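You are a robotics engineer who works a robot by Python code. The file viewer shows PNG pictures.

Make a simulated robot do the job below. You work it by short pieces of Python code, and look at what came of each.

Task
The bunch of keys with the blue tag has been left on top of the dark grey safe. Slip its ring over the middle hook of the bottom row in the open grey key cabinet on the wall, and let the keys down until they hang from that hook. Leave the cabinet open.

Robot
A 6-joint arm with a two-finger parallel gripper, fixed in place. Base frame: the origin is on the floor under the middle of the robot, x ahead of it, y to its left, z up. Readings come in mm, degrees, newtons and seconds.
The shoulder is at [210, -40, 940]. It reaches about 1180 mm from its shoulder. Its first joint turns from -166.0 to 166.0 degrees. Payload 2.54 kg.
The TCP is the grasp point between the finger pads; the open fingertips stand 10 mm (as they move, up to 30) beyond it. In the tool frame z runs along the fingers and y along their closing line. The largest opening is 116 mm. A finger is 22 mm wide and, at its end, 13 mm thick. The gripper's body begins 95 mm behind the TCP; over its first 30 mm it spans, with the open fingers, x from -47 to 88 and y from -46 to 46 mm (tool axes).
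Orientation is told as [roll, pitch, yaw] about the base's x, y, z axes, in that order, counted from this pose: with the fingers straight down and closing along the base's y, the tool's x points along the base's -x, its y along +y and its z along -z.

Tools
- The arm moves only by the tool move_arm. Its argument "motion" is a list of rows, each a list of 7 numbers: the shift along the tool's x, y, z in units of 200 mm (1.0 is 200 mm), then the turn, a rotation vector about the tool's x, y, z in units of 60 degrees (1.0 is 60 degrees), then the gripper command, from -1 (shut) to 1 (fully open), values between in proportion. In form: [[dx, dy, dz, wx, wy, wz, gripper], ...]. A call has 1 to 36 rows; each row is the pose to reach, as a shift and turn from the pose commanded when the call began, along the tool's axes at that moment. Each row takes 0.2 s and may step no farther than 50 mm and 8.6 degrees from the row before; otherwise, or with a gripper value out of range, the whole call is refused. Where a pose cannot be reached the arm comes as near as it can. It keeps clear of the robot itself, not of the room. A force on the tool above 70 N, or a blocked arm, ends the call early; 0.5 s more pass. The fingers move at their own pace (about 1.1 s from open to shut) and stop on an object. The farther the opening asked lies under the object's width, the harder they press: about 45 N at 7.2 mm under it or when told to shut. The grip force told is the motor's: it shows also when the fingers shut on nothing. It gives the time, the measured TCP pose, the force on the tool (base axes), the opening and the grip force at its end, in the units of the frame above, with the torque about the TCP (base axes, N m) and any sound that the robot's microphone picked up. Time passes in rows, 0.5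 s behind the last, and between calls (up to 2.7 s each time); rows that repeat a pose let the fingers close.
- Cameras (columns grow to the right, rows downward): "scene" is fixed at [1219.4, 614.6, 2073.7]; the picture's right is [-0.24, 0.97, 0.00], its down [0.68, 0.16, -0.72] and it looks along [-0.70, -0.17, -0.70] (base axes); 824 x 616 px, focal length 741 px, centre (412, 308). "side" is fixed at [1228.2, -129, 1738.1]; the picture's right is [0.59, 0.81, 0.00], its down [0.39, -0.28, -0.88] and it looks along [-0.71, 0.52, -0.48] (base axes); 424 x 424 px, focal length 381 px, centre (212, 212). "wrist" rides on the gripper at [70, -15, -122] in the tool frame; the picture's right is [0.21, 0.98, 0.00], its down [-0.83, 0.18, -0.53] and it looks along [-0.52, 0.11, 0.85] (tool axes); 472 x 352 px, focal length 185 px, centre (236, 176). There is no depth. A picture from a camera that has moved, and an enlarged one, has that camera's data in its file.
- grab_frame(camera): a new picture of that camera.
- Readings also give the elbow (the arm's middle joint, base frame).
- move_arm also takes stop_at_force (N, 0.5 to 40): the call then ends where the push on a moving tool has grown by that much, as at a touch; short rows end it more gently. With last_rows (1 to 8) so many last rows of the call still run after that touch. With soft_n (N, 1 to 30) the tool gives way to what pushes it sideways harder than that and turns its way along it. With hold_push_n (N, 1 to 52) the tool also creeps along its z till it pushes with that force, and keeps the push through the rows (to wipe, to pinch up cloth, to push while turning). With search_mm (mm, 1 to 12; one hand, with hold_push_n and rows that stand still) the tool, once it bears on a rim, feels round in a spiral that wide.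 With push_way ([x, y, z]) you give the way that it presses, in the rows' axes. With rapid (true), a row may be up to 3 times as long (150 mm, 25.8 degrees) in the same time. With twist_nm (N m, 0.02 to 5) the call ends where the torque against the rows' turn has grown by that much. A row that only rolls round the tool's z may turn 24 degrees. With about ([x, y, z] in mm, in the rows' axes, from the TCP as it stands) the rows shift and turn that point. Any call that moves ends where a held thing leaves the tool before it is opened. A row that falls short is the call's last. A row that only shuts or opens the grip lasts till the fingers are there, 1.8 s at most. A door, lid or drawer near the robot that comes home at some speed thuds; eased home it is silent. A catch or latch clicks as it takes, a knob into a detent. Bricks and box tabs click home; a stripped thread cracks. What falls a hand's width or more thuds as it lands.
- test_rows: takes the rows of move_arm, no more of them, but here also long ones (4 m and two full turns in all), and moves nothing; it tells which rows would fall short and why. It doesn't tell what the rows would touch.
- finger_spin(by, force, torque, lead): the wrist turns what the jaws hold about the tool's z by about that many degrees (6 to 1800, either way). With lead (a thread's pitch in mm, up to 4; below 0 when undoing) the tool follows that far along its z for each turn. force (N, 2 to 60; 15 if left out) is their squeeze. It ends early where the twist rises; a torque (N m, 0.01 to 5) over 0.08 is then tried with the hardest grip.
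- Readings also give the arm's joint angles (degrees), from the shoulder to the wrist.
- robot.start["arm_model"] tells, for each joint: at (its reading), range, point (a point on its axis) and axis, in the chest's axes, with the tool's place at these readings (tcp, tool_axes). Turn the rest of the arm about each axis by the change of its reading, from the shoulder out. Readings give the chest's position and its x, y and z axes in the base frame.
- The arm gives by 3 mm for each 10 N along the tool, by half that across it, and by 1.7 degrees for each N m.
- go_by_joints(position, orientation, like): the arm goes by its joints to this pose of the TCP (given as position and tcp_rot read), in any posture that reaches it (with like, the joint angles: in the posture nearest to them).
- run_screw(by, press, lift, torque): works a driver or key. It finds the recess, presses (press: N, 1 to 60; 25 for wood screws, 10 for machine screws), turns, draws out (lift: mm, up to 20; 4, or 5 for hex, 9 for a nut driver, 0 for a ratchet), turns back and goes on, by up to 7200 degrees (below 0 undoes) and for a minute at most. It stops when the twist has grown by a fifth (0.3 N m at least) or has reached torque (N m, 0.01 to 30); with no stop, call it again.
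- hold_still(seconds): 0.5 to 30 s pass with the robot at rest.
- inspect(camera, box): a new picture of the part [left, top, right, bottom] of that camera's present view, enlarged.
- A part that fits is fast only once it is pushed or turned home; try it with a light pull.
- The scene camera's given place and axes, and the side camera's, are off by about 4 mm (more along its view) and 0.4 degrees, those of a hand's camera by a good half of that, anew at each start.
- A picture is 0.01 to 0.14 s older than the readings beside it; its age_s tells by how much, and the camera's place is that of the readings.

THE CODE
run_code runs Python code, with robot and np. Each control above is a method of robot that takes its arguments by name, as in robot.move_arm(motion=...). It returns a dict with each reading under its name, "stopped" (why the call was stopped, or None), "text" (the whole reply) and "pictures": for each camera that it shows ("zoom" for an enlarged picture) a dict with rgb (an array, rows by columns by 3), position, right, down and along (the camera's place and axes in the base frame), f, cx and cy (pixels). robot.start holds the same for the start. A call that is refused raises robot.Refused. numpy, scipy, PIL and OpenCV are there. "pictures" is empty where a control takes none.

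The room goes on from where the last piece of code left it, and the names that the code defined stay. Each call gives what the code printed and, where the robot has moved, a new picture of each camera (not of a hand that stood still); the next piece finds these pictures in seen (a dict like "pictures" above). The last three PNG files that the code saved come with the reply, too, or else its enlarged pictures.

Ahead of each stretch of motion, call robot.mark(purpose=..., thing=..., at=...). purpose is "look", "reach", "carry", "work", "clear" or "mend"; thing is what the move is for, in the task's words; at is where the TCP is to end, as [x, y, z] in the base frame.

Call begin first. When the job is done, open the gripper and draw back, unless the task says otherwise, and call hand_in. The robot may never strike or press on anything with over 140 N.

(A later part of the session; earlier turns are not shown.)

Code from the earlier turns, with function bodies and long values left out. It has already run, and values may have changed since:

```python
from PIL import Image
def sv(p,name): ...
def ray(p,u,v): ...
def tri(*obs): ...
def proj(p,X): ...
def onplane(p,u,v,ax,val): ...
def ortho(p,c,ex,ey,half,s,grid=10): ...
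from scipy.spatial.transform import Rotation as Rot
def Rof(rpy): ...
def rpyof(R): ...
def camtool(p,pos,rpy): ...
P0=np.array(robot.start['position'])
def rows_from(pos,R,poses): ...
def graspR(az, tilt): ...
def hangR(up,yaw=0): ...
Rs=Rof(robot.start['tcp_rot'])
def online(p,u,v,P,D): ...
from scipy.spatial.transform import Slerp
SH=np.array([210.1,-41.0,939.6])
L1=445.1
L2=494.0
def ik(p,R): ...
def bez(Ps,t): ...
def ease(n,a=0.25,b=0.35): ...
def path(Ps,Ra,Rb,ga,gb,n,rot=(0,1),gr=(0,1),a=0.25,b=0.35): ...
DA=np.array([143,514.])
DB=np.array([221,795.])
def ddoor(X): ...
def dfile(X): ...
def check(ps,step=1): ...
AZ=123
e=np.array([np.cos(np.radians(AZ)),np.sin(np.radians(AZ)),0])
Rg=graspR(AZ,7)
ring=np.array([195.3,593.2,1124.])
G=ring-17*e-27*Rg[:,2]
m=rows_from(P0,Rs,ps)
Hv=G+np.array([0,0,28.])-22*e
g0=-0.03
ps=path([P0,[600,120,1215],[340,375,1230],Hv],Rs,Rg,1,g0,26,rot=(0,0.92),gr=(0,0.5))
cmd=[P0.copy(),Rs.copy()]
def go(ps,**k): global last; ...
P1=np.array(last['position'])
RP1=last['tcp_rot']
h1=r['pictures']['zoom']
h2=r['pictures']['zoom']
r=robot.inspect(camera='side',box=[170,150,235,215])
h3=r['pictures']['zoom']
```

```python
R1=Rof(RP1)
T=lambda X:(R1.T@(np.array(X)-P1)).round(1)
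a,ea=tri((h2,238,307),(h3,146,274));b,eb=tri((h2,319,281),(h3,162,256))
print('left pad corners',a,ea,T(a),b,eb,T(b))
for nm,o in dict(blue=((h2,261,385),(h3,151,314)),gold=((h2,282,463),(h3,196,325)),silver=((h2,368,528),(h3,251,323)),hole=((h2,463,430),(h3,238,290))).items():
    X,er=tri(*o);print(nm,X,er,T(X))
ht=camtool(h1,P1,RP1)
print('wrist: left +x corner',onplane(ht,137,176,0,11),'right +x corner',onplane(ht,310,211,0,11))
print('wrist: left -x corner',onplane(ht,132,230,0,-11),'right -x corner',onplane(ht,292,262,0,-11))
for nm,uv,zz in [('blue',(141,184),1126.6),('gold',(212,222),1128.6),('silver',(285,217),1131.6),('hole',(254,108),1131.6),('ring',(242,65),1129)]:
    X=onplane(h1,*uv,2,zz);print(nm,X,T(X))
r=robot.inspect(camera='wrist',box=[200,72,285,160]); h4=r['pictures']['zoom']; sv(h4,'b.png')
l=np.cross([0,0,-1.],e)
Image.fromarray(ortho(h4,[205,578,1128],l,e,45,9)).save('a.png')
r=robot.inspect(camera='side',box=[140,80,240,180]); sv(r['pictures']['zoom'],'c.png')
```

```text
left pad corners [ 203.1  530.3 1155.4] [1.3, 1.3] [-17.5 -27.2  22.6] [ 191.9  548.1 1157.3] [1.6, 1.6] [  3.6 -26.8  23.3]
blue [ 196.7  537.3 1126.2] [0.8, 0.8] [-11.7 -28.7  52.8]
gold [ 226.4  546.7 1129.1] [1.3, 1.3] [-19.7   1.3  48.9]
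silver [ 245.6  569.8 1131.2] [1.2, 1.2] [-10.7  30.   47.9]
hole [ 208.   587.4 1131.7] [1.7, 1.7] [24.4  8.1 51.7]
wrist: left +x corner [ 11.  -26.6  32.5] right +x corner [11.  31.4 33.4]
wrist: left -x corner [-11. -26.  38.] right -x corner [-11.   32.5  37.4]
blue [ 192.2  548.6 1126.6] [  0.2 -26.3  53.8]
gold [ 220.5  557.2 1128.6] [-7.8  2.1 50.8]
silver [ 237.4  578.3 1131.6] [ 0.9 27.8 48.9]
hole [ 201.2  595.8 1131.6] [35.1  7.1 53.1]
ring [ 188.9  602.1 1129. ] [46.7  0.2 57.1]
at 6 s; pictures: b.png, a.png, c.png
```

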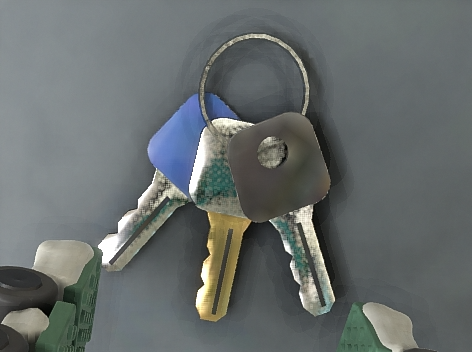

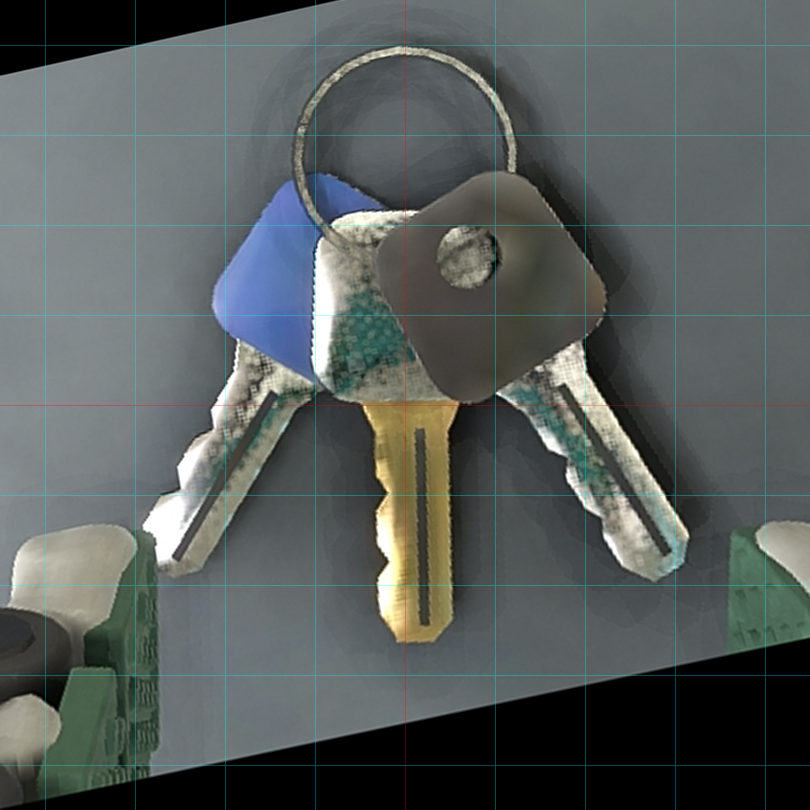

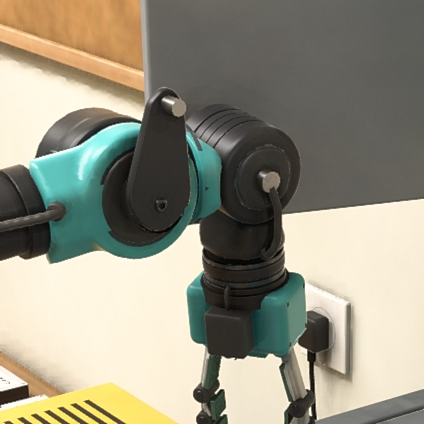

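```python
print(T(np.array([205,578,1128.])+0.55*l))
base=cmd[0]+30.3*e-0.5*l
zc_=cmd[0][2]-31.2
top=base.copy();top[2]=zc_+5
ps=path([cmd[0],[*(cmd[0]+22*e)[:2],cmd[0][2]-6],[base[0],base[1],zc_+17],top],Rg,Rg,g0,g0,9,a=0.15,b=0.15)
for dz in (3,1.8,0.8,-0.2,-1.2,-2.2,-3.2,-4.2):
    ps.append((np.array([base[0],base[1],zc_+dz]),Rg,g0))
r=go(ps,stop_at_force=3)
print(base,zc_)
```

```text
[17.8  1.  54.6]
t: 10.2
position: [201.0, 583.4, 1150.3]
tcp_rot: [0.0, 7.0, -56.8]
force: [0.7, 0.6, 1.7]
wrist_torque: [-0.04, 0.0, 0.01]
gripper_width: 55.9
grip_force: 0.1
joint angles: [-89.4, 13.3, 0.0, 86.9, 3.8, 84.1, 146.0]
elbow: [210.8, 62.3, 1371.7]
joints allow a turn about the tool's z of: [20.0, -310.0]
chest position: [211.0, 2.3, 939.3]
chest axes: [[1.0, 0.0, -0.0005], [0.0, 1.0, -0.0012], [0.0005, 0.0012, 1.0]]
stopped in row 16: the force on the tool changed by as much as was asked; the commanded pose now lies on the row's line, as far along as the tool got
[ 201.41114396  582.87162429 1178.79874609] 1147.5987460943156
at 10 s; pictures: scene, wrist, side
```

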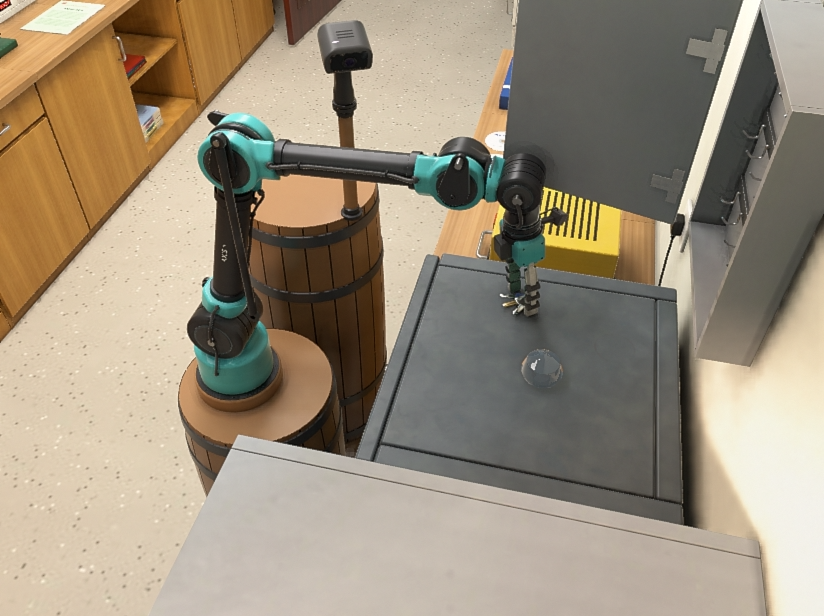

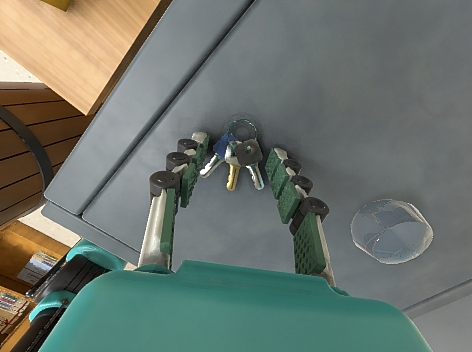

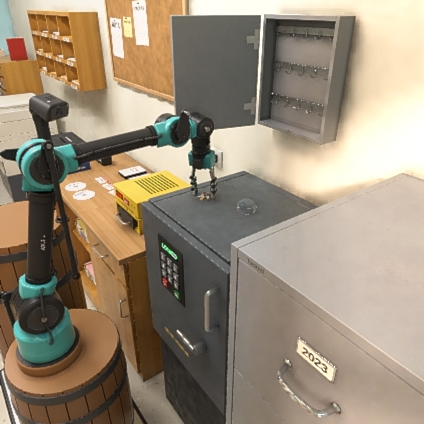

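```python
P2=np.array(last['position']);RP2=last['tcp_rot']
r=robot.inspect(camera='wrist',box=[185,110,300,200]); i1=r['pictures']['zoom']; sv(i1,'a.png')
r=robot.inspect(camera='scene',box=[485,270,560,326]); i2=r['pictures']['zoom']; sv(i2,'b.png')
r=robot.inspect(camera='side',box=[182,170,227,215]); i3=r['pictures']['zoom']; sv(i3,'c.png')
```

```text
at 10 s; pictures: a.png, b.png, c.png
```

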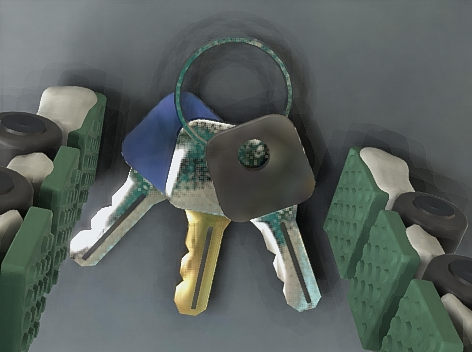

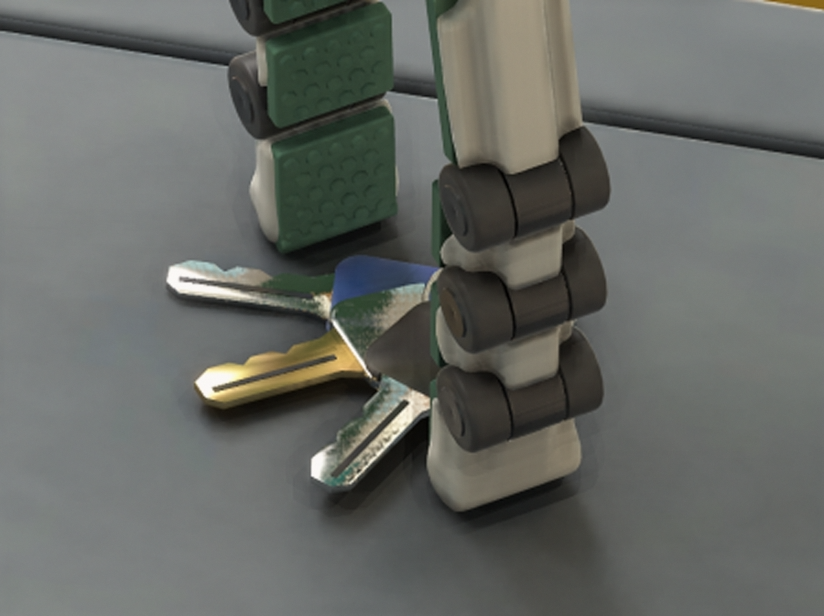

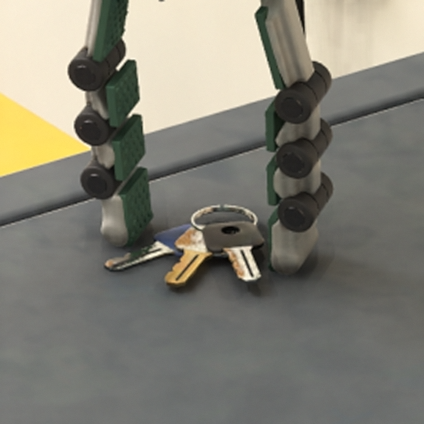

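```python
print(tri((i2,280,253),(i3,131,243)),tri((i2,397,213),(i3,151,221)))
print('blue tip',tri((i2,168,277),(i3,106,266)),'gold',tri((i2,197,390),(i3,168,283)),'silver',tri((i2,322,478),(i3,250,277)))
print('blue corner',onplane(i2,341,260,2,1126.5))
print(onplane(i2,280,253,2,1124.3),onplane(i2,278,256,2,1124.3))
Image.fromarray(ortho(i1,[P2[0],P2[1],1122],l,e,45,9)).save('a.png')
```

```text
(array([ 188. ,  555. , 1127.2]), [1.0, 1.0]) (array([ 173.8,  573.3, 1126.5]), [1.9, 1.9])
blue tip (array([ 197.4,  537.2, 1126.2]), [1.0, 1.0]) gold (array([ 225.8,  546.3, 1127.9]), [1.1, 1.1]) silver (array([ 245.9,  569.8, 1131.8]), [1.2, 1.2])
blue corner [ 185.2  564.9 1126.5]
[ 183.5  554.4 1124.3] [ 184.3  554.2 1124.3]
at 10 s; pictures: a.png
```

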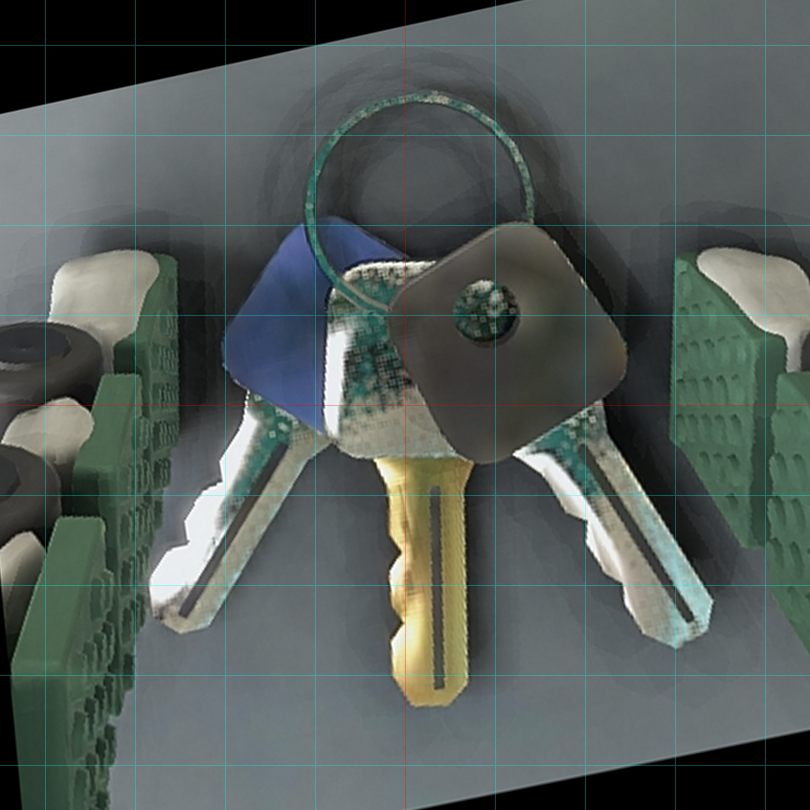

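```python
gG=40/58-1
r=robot.move_arm(motion=[[0,0,0,0,0,0,gG]]*3);print(r['text']);last=r
r=robot.inspect(camera='wrist',box=[185,110,300,200]); j1=r['pictures']['zoom']; sv(j1,'a.png')
r=robot.inspect(camera='scene',box=[485,270,560,326]); j2=r['pictures']['zoom']; sv(j2,'b.png')
r=robot.inspect(camera='side',box=[182,170,227,215]); j3=r['pictures']['zoom']; sv(j3,'c.png')
```

```text
t: 12.1
position: [200.2, 583.9, 1153.2]
tcp_rot: [-1.0, 7.1, -57.0]
force: [1.1, 0.0, 0.6]
mean force: [0.58, 0.38, 5.28]
wrist_torque: [-0.04, -0.01, 0.0]
gripper_width: 38.7
grip_force: 0.0
joint angles: [-89.1, 13.7, 0.0, 86.4, 4.7, 84.5, 145.8]
elbow: [213.8, 66.0, 1373.7]
joints allow a turn about the tool's z of: [20.0, -310.0]
chest position: [211.0, 2.3, 939.3]
chest axes: [[1.0, 0.0, -0.0004], [0.0, 1.0, -0.0012], [0.0004, 0.0012, 1.0]]
stopped in row 2: the held thing left the tool; the commanded pose is now the measured one
at 12 s; pictures: scene, wrist, side, a.png, b.png, c.png
```

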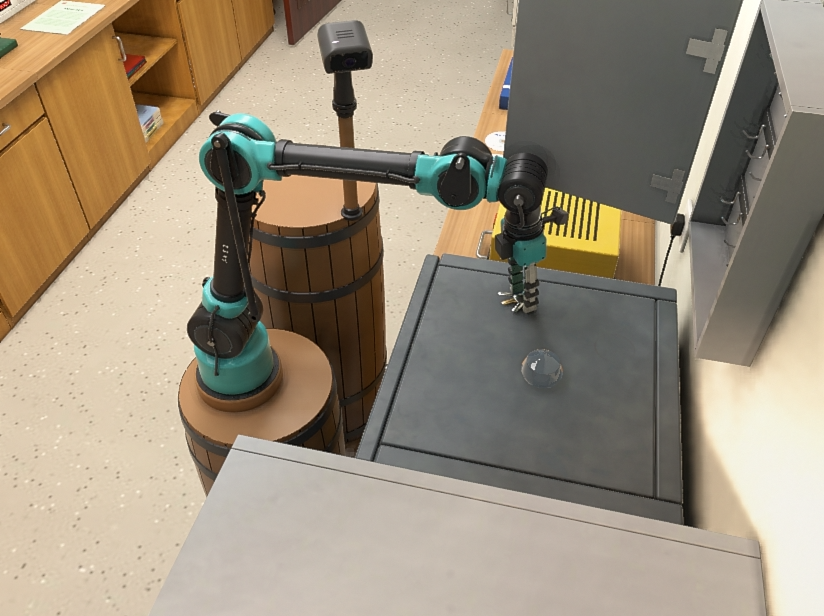

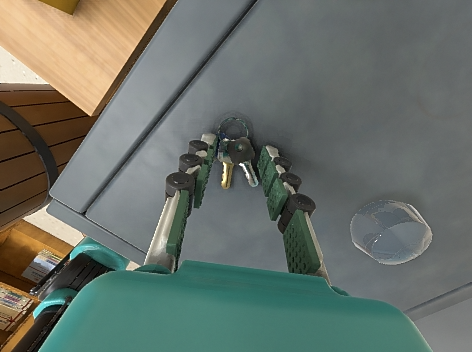

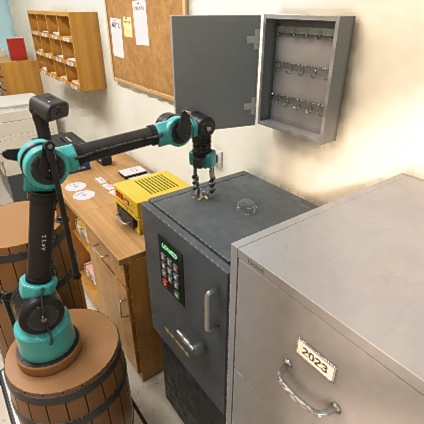

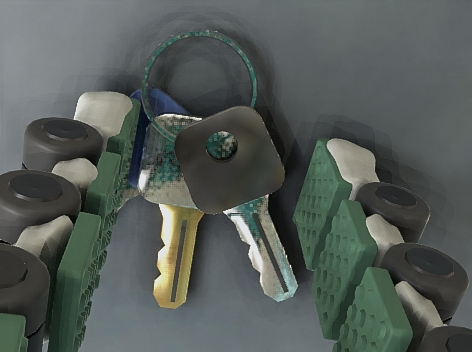

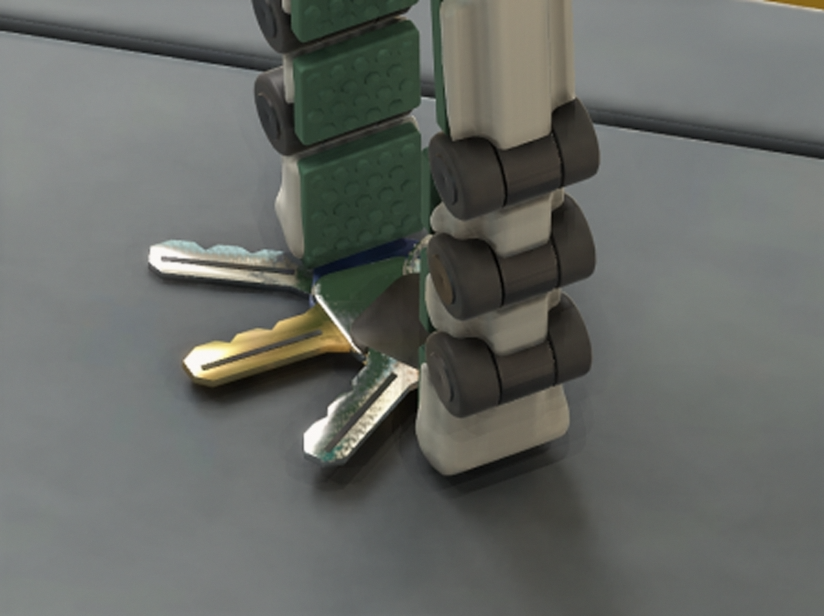

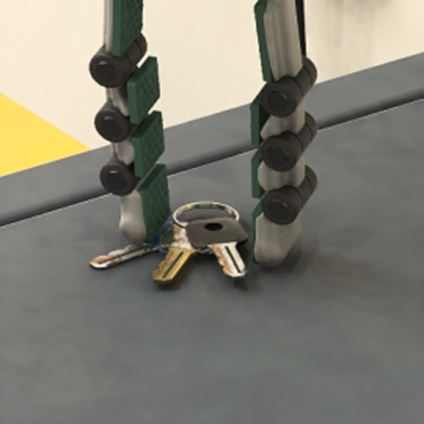

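```python
P3=np.array(last['position']);RP3=last['tcp_rot']
cmd[0]=P3.copy();cmd[1]=Rof(RP3)
Image.fromarray(ortho(j1,[P3[0],P3[1],1124],l,e,40,10)).save('a.png')
r=robot.inspect(camera='wrist',box=[200,125,250,180]); j4=r['pictures']['zoom']; sv(j4,'b.png')
r=robot.inspect(camera='scene',box=[505,286,530,305]); j5=r['pictures']['zoom']; sv(j5,'c.png')
print(robot.test_rows(motion=[[0,0,0,0,0,0,gG]])['text'])
```

```text
every row is in reach
at 12 s; pictures: scene, wrist, side, a.png, b.png, c.png
```

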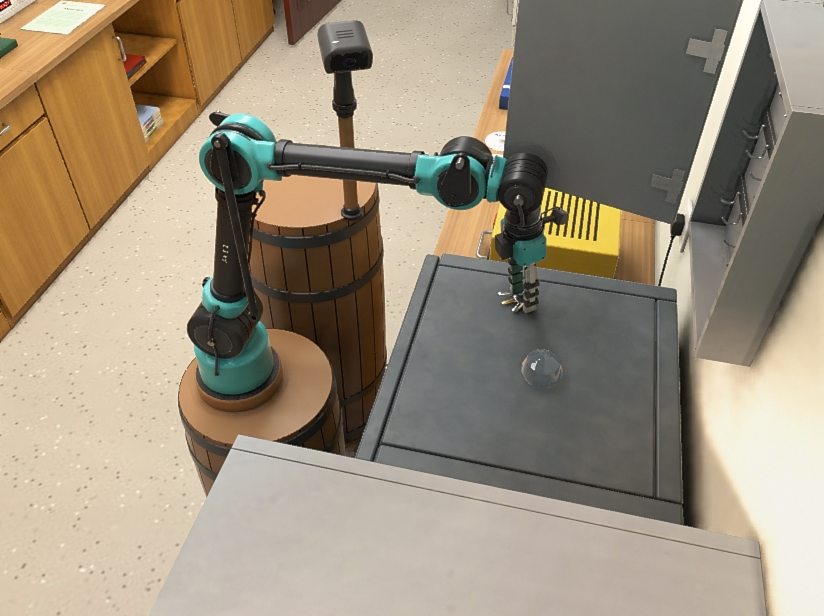

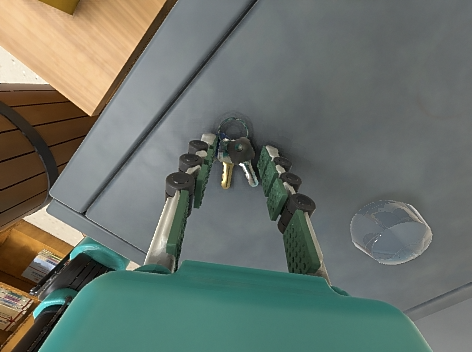

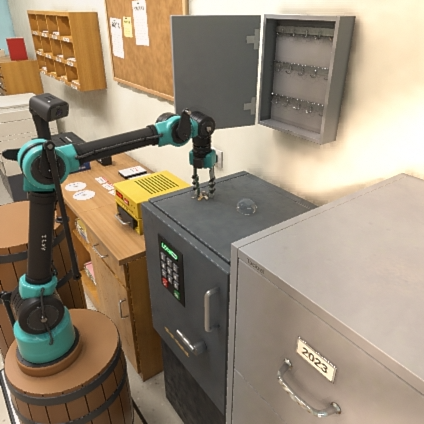

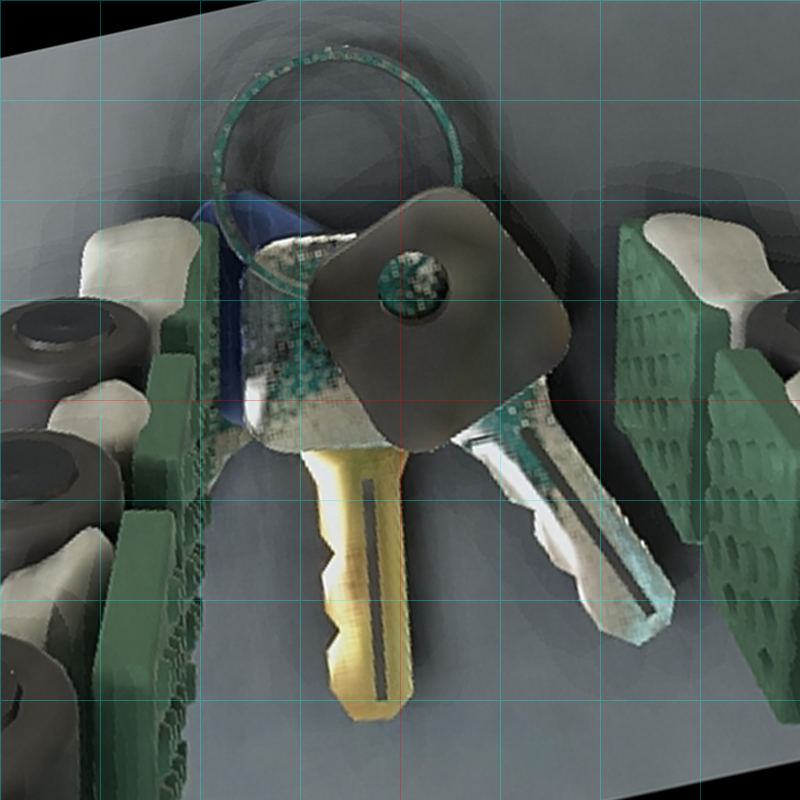

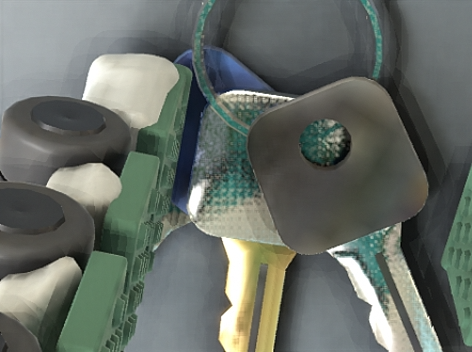

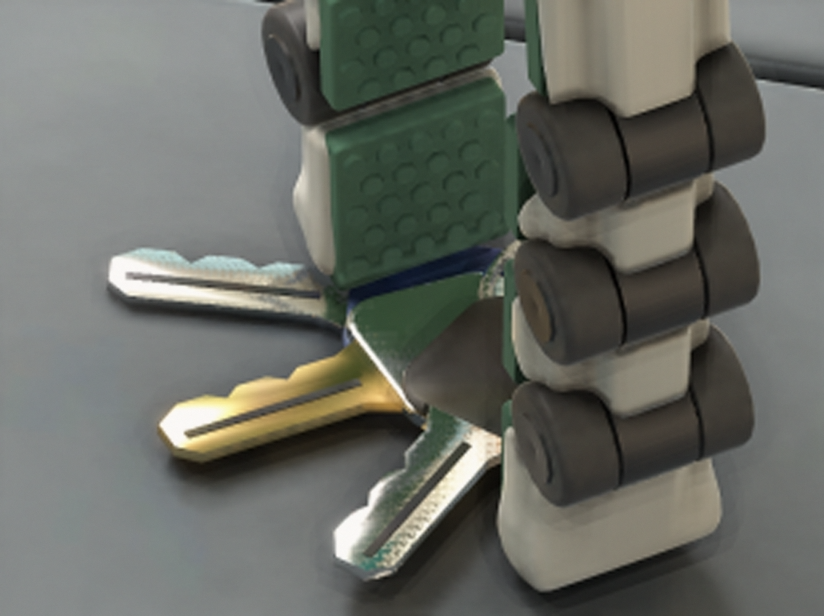

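```python
robot.mark(purpose='mend',thing='bunch of keys with the blue tag',at=[float(x) for x in P3.round(0)])
gG=30/58-1
r=robot.move_arm(motion=[[0,0,0.3/200,0,0,0,gG]]*4);print(r['text']);last=r
if r['stopped'] is None: cmd[0]=cmd[0]+0.3*cmd[1][:,2]
r=robot.inspect(camera='wrist',box=[185,110,300,200]); k1=r['pictures']['zoom']; sv(k1,'a.png')
r=robot.inspect(camera='scene',box=[485,270,560,326]); k2=r['pictures']['zoom']; sv(k2,'b.png')
r=robot.inspect(camera='side',box=[182,170,227,215]); k3=r['pictures']['zoom']; sv(k3,'c.png')
```

```text
t: 13.5
position: [200.2, 583.7, 1153.5]
tcp_rot: [-0.7, 7.3, -57.0]
force: [0.9, 0.4, 4.4]
mean force: [1.01, 0.18, 4.53]
wrist_torque: [-0.04, 0.03, -0.03]
gripper_width: 36.4
grip_force: 26.2
joint angles: [-89.1, 13.6, 0.0, 86.4, 4.6, 84.4, 145.8]
elbow: [213.8, 66.0, 1373.7]
joints allow a turn about the tool's z of: [20.0, -310.0]
chest position: [211.0, 2.2, 939.3]
chest axes: [[1.0, 0.0, -0.0005], [0.0, 1.0, -0.0011], [0.0005, 0.0011, 1.0]]
at 14 s; pictures: scene, wrist, side, a.png, b.png, c.png
```

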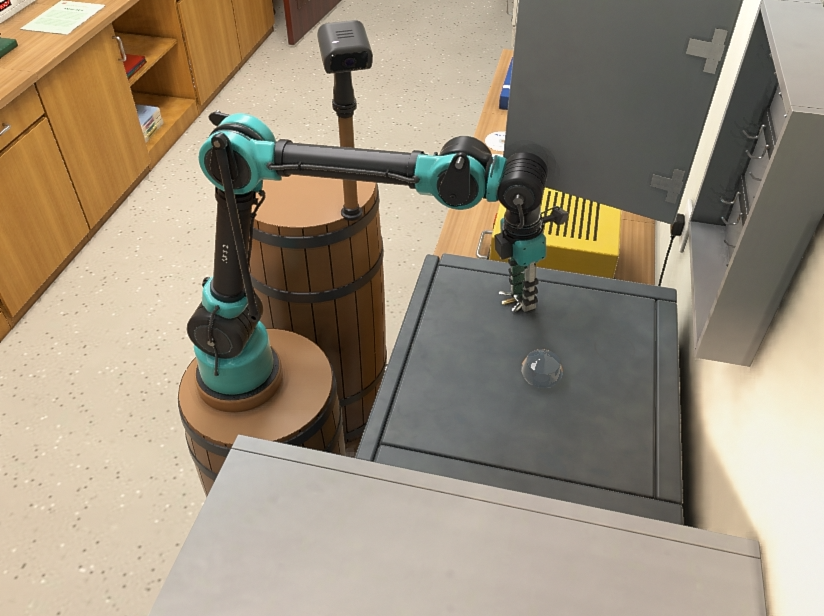

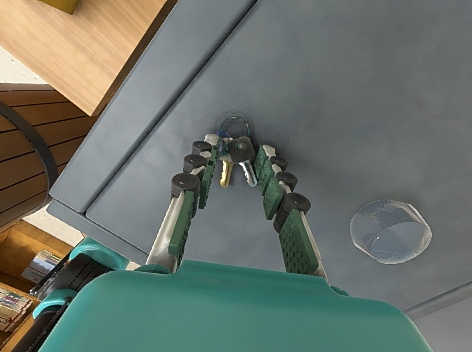

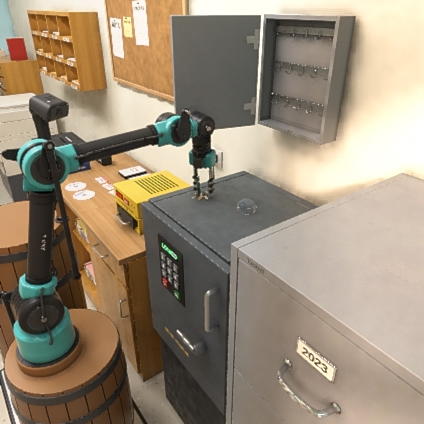

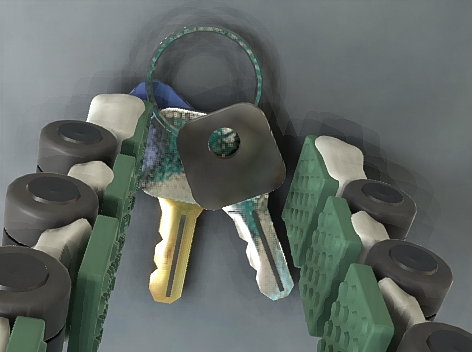

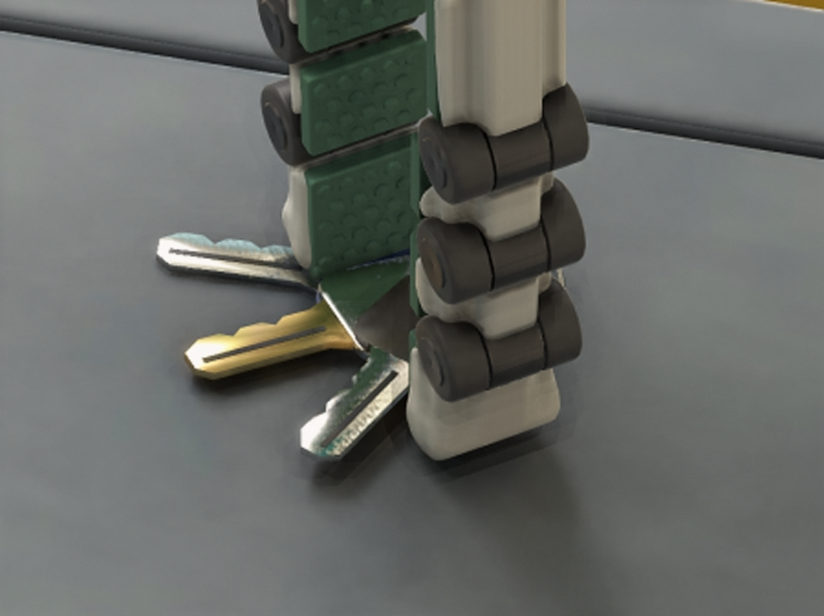

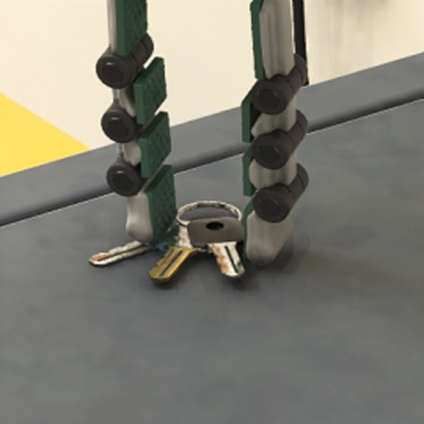

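```python
robot.mark(purpose='carry',thing='bunch of keys with the blue tag',at=[355,828,1410])
p0=cmd[0].copy()
ps=path([p0,p0+[0,0,14],p0+[14,-10,28]],cmd[1],cmd[1],gG,gG,5,a=0.5,b=0.3)
r=go(ps)
r=robot.inspect(camera='wrist',box=[185,110,300,200]); m1=r['pictures']['zoom']; sv(m1,'a.png')
r=robot.inspect(camera='scene',box=[480,262,555,318]); m2=r['pictures']['zoom']; sv(m2,'b.png')
r=robot.inspect(camera='side',box=[182,165,227,210]); m3=r['pictures']['zoom']; sv(m3,'c.png')
```

```text
t: 15.1
position: [214.8, 575.1, 1179.9]
tcp_rot: [-0.7, 7.2, -57.0]
force: [-0.2, -0.8, -0.3]
wrist_torque: [0.01, -0.03, 0.01]
gripper_width: 36.0
grip_force: 0.1
joint angles: [-87.8, 12.6, 0.0, 82.8, 4.7, 84.5, 144.5]
elbow: [215.1, 57.6, 1375.5]
joints allow a turn about the tool's z of: [20.0, -310.0]
chest position: [211.0, 2.4, 939.3]
chest axes: [[1.0, 0.0, -0.0004], [0.0, 1.0, -0.0012], [0.0004, 0.0012, 1.0]]
at 15 s; pictures: scene, wrist, side, a.png, b.png, c.png
```

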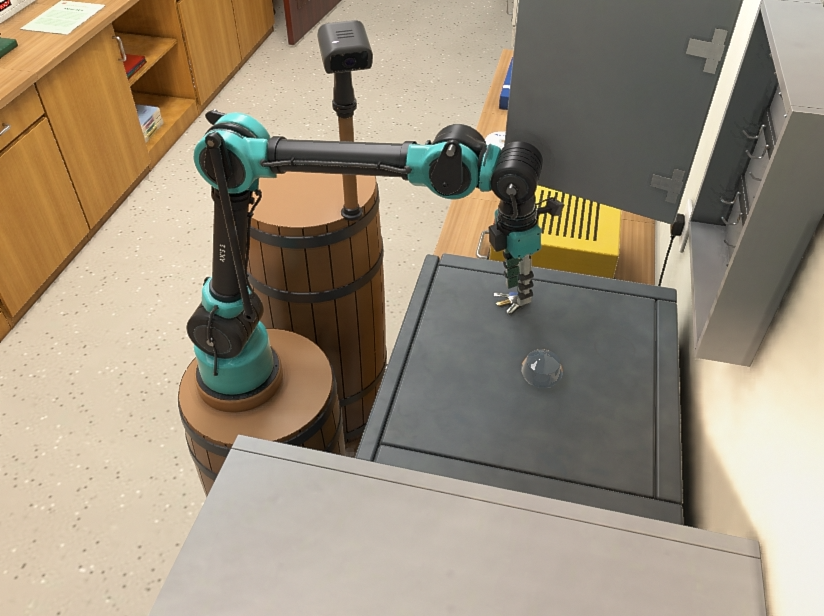

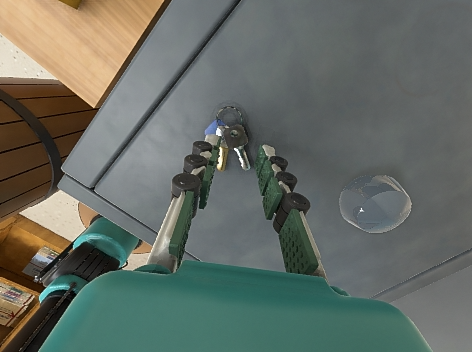

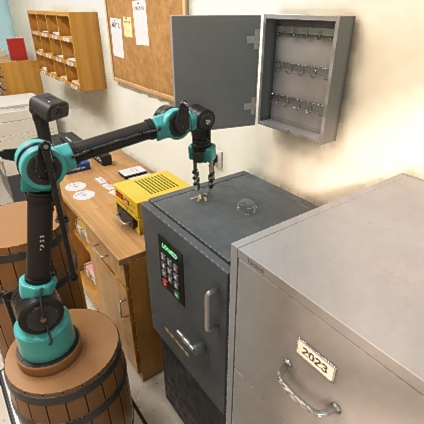

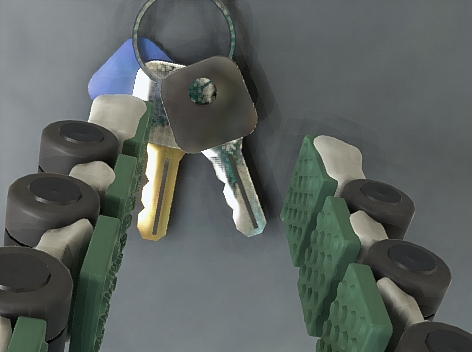

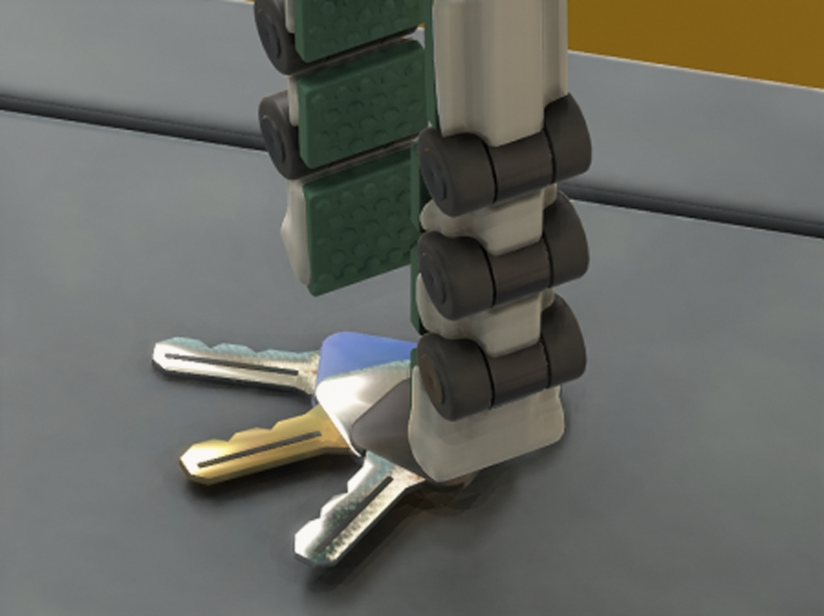

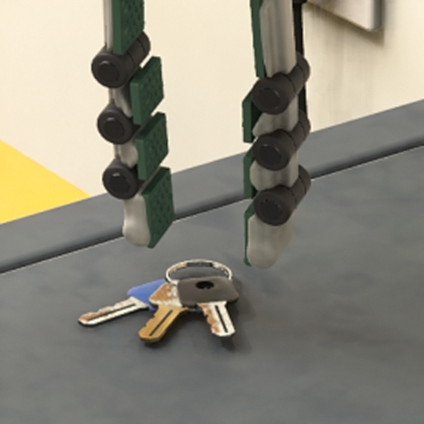

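```python
P4=np.array(last['position']);RP4=last['tcp_rot']
r=robot.inspect(camera='wrist',box=[185,90,300,200]); n1=r['pictures']['zoom']; sv(n1,'a.png'); print(r['text'])
print('blue',tri((m2,153,352),(m3,80,320)),'gold',tri((m2,181,462),(m3,141,337)),'silver',tri((m2,302,555),(m3,227,335)))
print('left pad',tri((m2,313,296),(m3,149,248)))
r=robot.inspect(camera='scene',box=[490,285,535,319]); n2=r['pictures']['zoom']; sv(n2,'b.png')
Image.fromarray(ortho(n1,[205,572,1123],l,e,45,9)).save('c.png')
```

```text
3.20 times; it has an f, cx and cy of its own
blue (array([ 197.7,  525.2, 1126.9]), [0.9, 0.9]) gold (array([ 225.4,  534.2, 1128.5]), [1.1, 1.1]) silver (array([ 247.4,  557.7, 1132. ]), [1.8, 1.8])
left pad (array([ 206.3,  551.5, 1153.2]), [1.0, 1.0])
at 15 s; pictures: a.png, b.png, c.png
```

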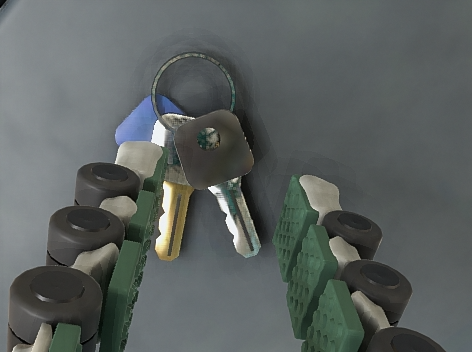

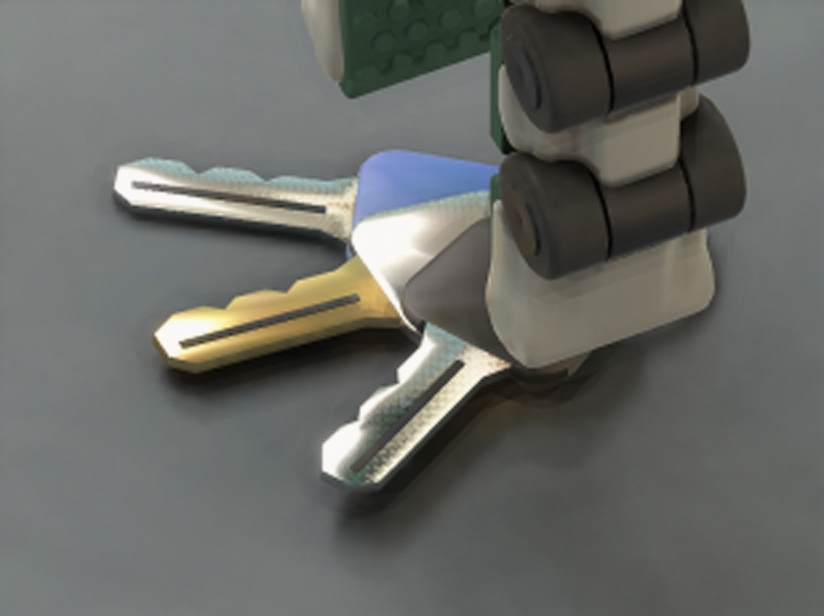

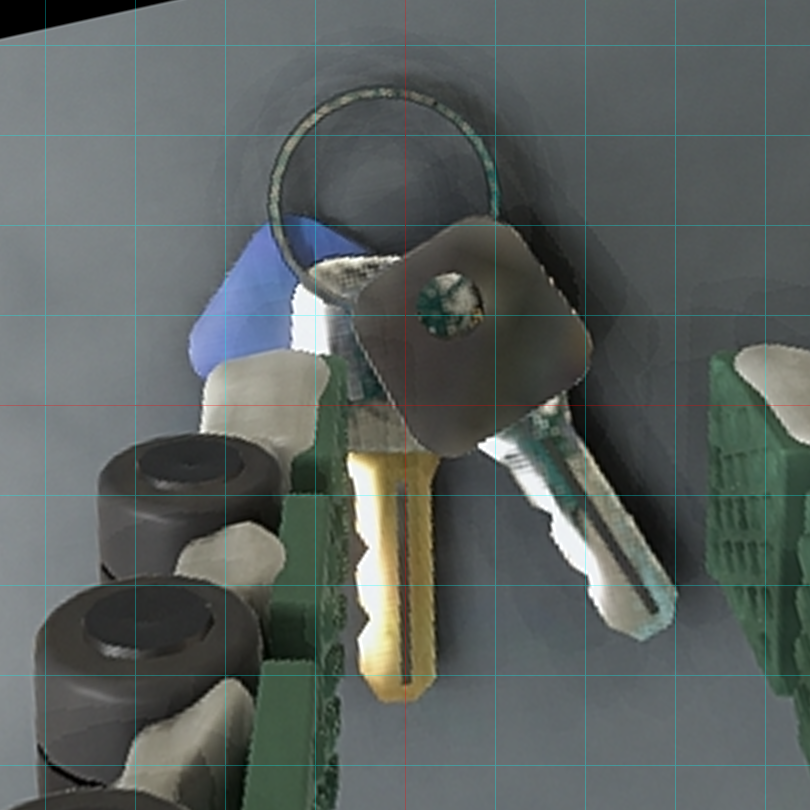

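```python
def recam(p,pos,rpy,off=(-2.4,-2.2,0)):
    q=dict(p);q['position']=np.array(p['position'])+Rof(rpy)@np.array(off,float);return q
h4c=recam(h4,P1,RP1);i1c=recam(i1,P2,RP2);n1c=recam(n1,P4,RP4)
for nm,a,b in [('hole',(272,151),(253,153)),('gold tip',(209,321),(187,315)),('silver tip',(323,313),(311,309)),('blue tip',(108,267),(84,265)),('ring top',(262,36),(243,39))]:
    print(nm,tri((h4c,*a),(i1c,*b)))
it=camtool(i1c,P2,RP2)
for uv in [(106,94),(96,180),(353,149),(325,229)]: print(uv,onplane(it,*uv,2,27))
AZ2=155.7;e2=np.array([np.cos(np.radians(AZ2)),np.sin(np.radians(AZ2)),0]);l2=np.cross([0,0,-1.],e2)
Image.fromarray(ortho(n1c,[220,565,1128],l2,e2,45,9)).save('a.png')
Image.fromarray(ortho(n1c,[220,565,1125.7],l2,e2,45,9)).save('b.png')
```

```text
hole (array([ 202.8,  593. , 1117.6]), [0.4, 0.4])
gold tip (array([ 223.1,  551. , 1115.9]), [0.2, 0.2])
silver tip (array([ 242.9,  575.2, 1118.6]), [0.7, 0.7])
blue tip (array([ 194.2,  543. , 1116. ]), [0.7, 0.7])
ring top (array([ 182.9,  608.6, 1114.8]), [0.6, 0.6])
(106, 94) [ 12.2 -27.6  27. ]
(96, 180) [ -8.3 -27.   27. ]
(353, 149) [11.4 27.5 27. ]
(325, 229) [-9.5 27.5 27. ]
at 15 s; pictures: a.png, b.png
```

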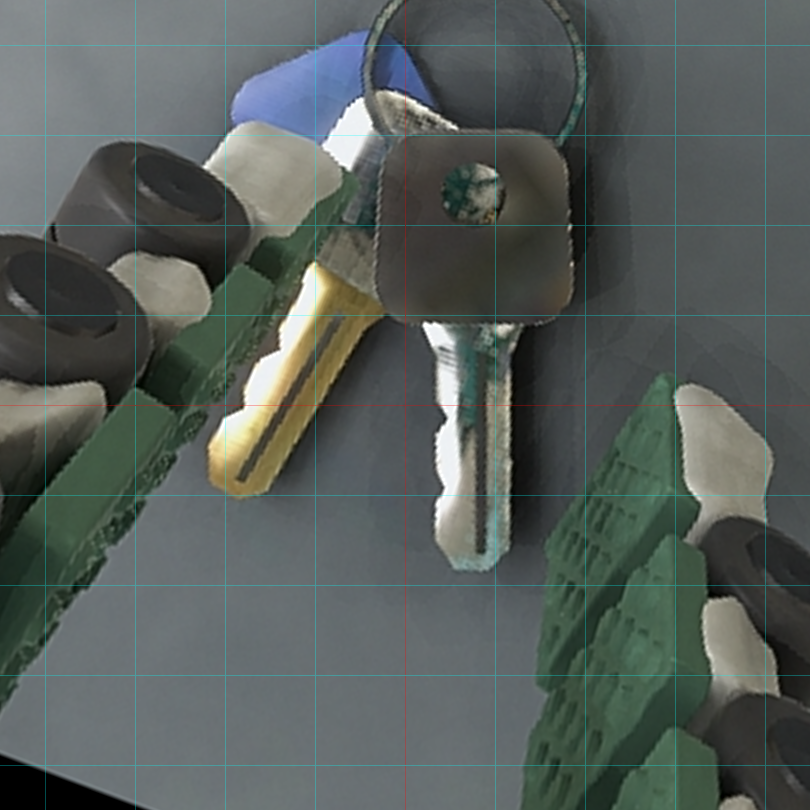

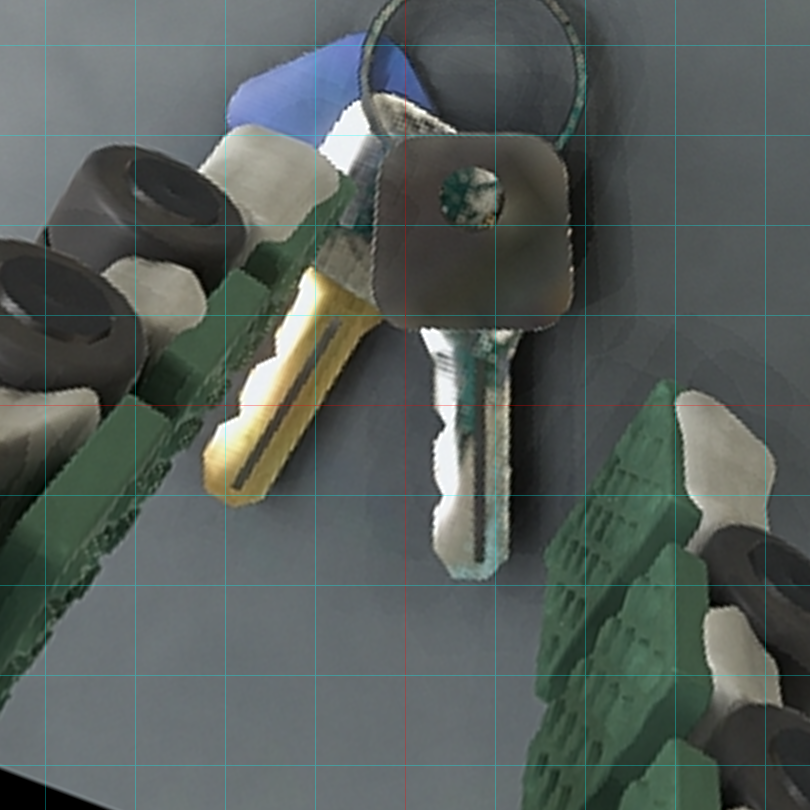

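```python
Rb=graspR(AZ2,0)
gO=13.5/58-1
Hb=np.array([241.5,564,1167.])
ps=path([cmd[0],(cmd[0]+Hb)/2+[0,0,5],Hb],cmd[1],Rb,gG,gO,7,a=0.25,b=0.3,gr=(0,0.01))
check(ps)
robot.mark(purpose='mend',thing='bunch of keys with the blue tag',at=[239,565,1153])
r=go(ps)
P5=np.array(last['position']);RP5=last['tcp_rot']
r=robot.inspect(camera='wrist',box=[180,80,290,190]); o1=r['pictures']['zoom']; sv(o1,'a.png')
r=robot.inspect(camera='scene',box=[475,272,550,328]); o2=r['pictures']['zoom']; sv(o2,'b.png')
r=robot.inspect(camera='side',box=[182,170,227,215]); o3=r['pictures']['zoom']; sv(o3,'c.png')
```

```text
0 [ 216.  573. 1181.] [-88.  13.   5.  91. 142.] door 19 file 433
1 [ 221.  571. 1179.] [-87.  14.   4.  92. 137.] door 21 file 431
2 [ 227.  569. 1177.] [-87.  14.   3.  93. 131.] door 25 file 429
3 [ 231.  568. 1174.] [-87.  14.   2.  94. 125.] door 29 file 428
4 [ 236.  566. 1171.] [-87.  15.   1.  94. 119.] door 34 file 427
5 [ 240.  565. 1168.] [-87.  15.   0.  95. 113.] door 34 file 427
6 [ 242.  564. 1167.] [-87.  15.  -0.  95. 111.] door 34 file 427
t: 16.8
position: [240.9, 564.4, 1165.9]
tcp_rot: [0.5, -0.2, -24.3]
force: [-1.2, 0.7, -0.2]
wrist_torque: [-0.02, -0.03, 0.0]
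gripper_width: 12.5
grip_force: 0.0
joint angles: [-87.2, 14.2, 0.0, 84.2, -0.4, 89.5, 111.5]
elbow: [215.3, 66.2, 1372.6]
joints allow a turn about the tool's z of: [60.0, -280.0]
chest position: [211.0, 2.4, 939.3]
chest axes: [[1.0, 0.0, -0.0005], [0.0, 1.0, -0.0013], [0.0005, 0.0013, 1.0]]
at 17 s; pictures: scene, wrist, side, a.png, b.png, c.png
```

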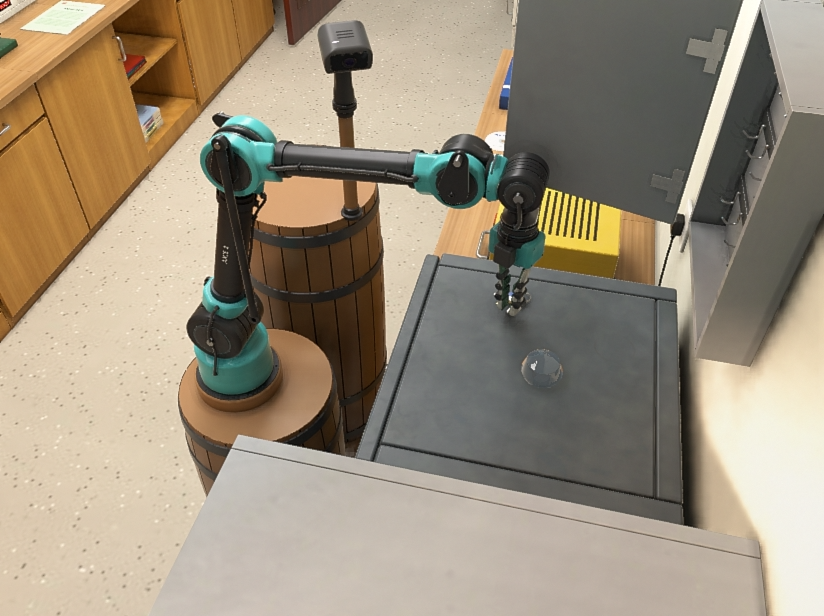

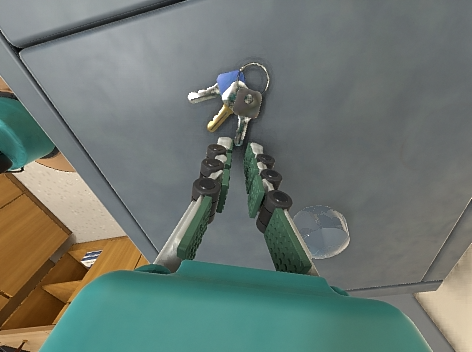

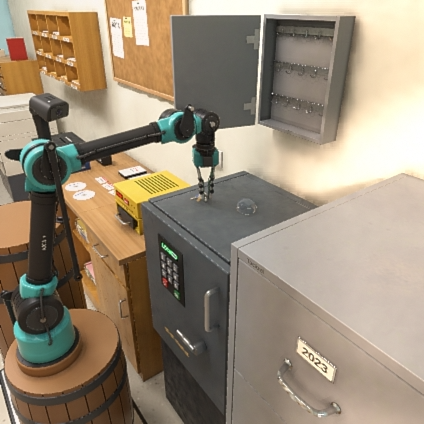

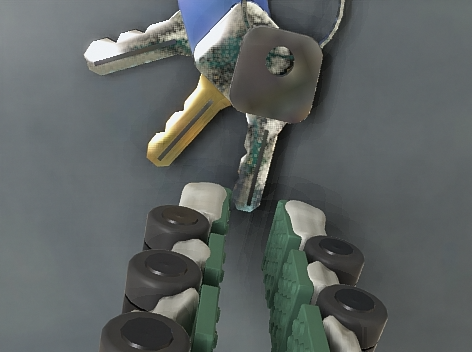

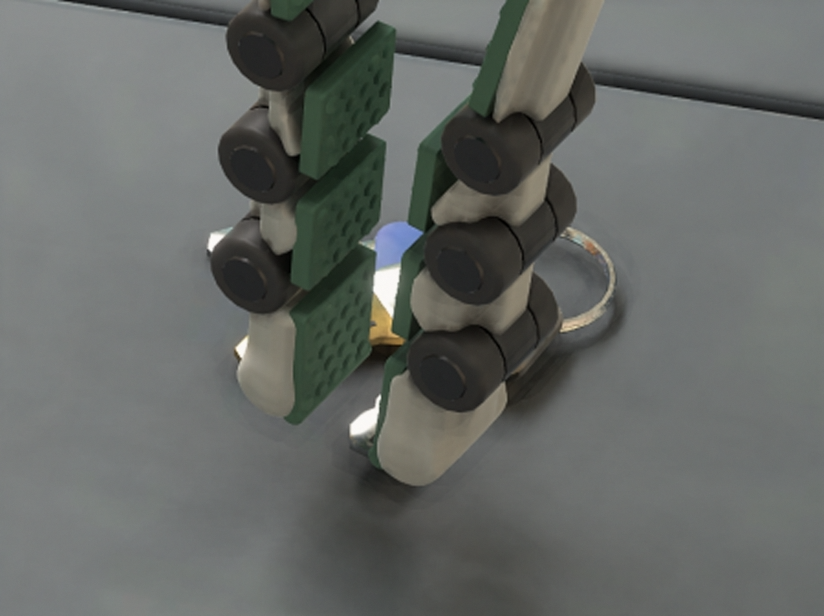

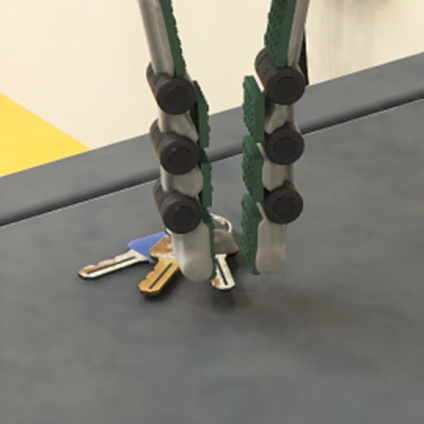

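```python
R5=Rof(RP5);T=lambda X:(R5.T@(np.array(X)-P5)).round(1)
for nm,o in dict(lpad=((o2,297,422),(o3,212,279)),rpad=((o2,373,464),(o3,253,273)),tip=((o2,357,442),(o3,225,288)),gold=((o2,236,353),(o3,141,289))).items():
    X,er=tri(*o);print(nm,X,er,T(X))
o1c=recam(o1,P5,RP5);ot=camtool(o1c,P5,RP5)
print('pads',onplane(ot,228,189,2,29.5),onplane(ot,279,200,2,29.5),onplane(ot,262,262,2,29.5))
for dz in (34,37,40):
  print(dz,'tip',onplane(ot,246,211,2,dz),'root',onplane(ot,264,120,2,dz),'gold edge',onplane(ot,170,164,2,dz+2.3),onplane(ot,224,107,2,dz+2.3))
Image.fromarray(ortho(ot,[15,0,29.5],[0,1,0],[1,0,0],40,10,5)).save('a.png')
Image.fromarray(ortho(ot,[15,0,37],[0,1,0],[1,0,0],40,10,5)).save('b.png')
```

```text
lpad [ 252.5  547.7 1140.4] [1.4, 1.4] [-17.4 -10.7  25.5]
rpad [ 260.1  561.2 1141.7] [1.1, 1.1] [-18.7   4.8  24.3]
tip [ 246.2  557.6 1131.6] [1.9, 1.9] [-7.5 -4.3 34.3]
gold [ 225.7  534.2 1128.9] [0.9, 0.9] [  1.6 -34.1  36.7]
pads [ 9.6 -6.4 29.5] [ 9.5  7.8 29.5] [-10.    7.8  29.5]
34 tip [ 2.6  0.2 34. ] root [28.3 -0.8 34. ] gold edge [ 10.6 -23.   36.3] [ 28.8 -11.6  36.3]
37 tip [ 1.3  0.5 37. ] root [27.6 -0.6 37. ] gold edge [  9.6 -23.1  39.3] [ 28.  -11.5  39.3]
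40 tip [ 0.1  0.8 40. ] root [26.9 -0.3 40. ] gold edge [  8.5 -23.3  42.3] [ 27.3 -11.4  42.3]
at 17 s; pictures: a.png, b.png
```

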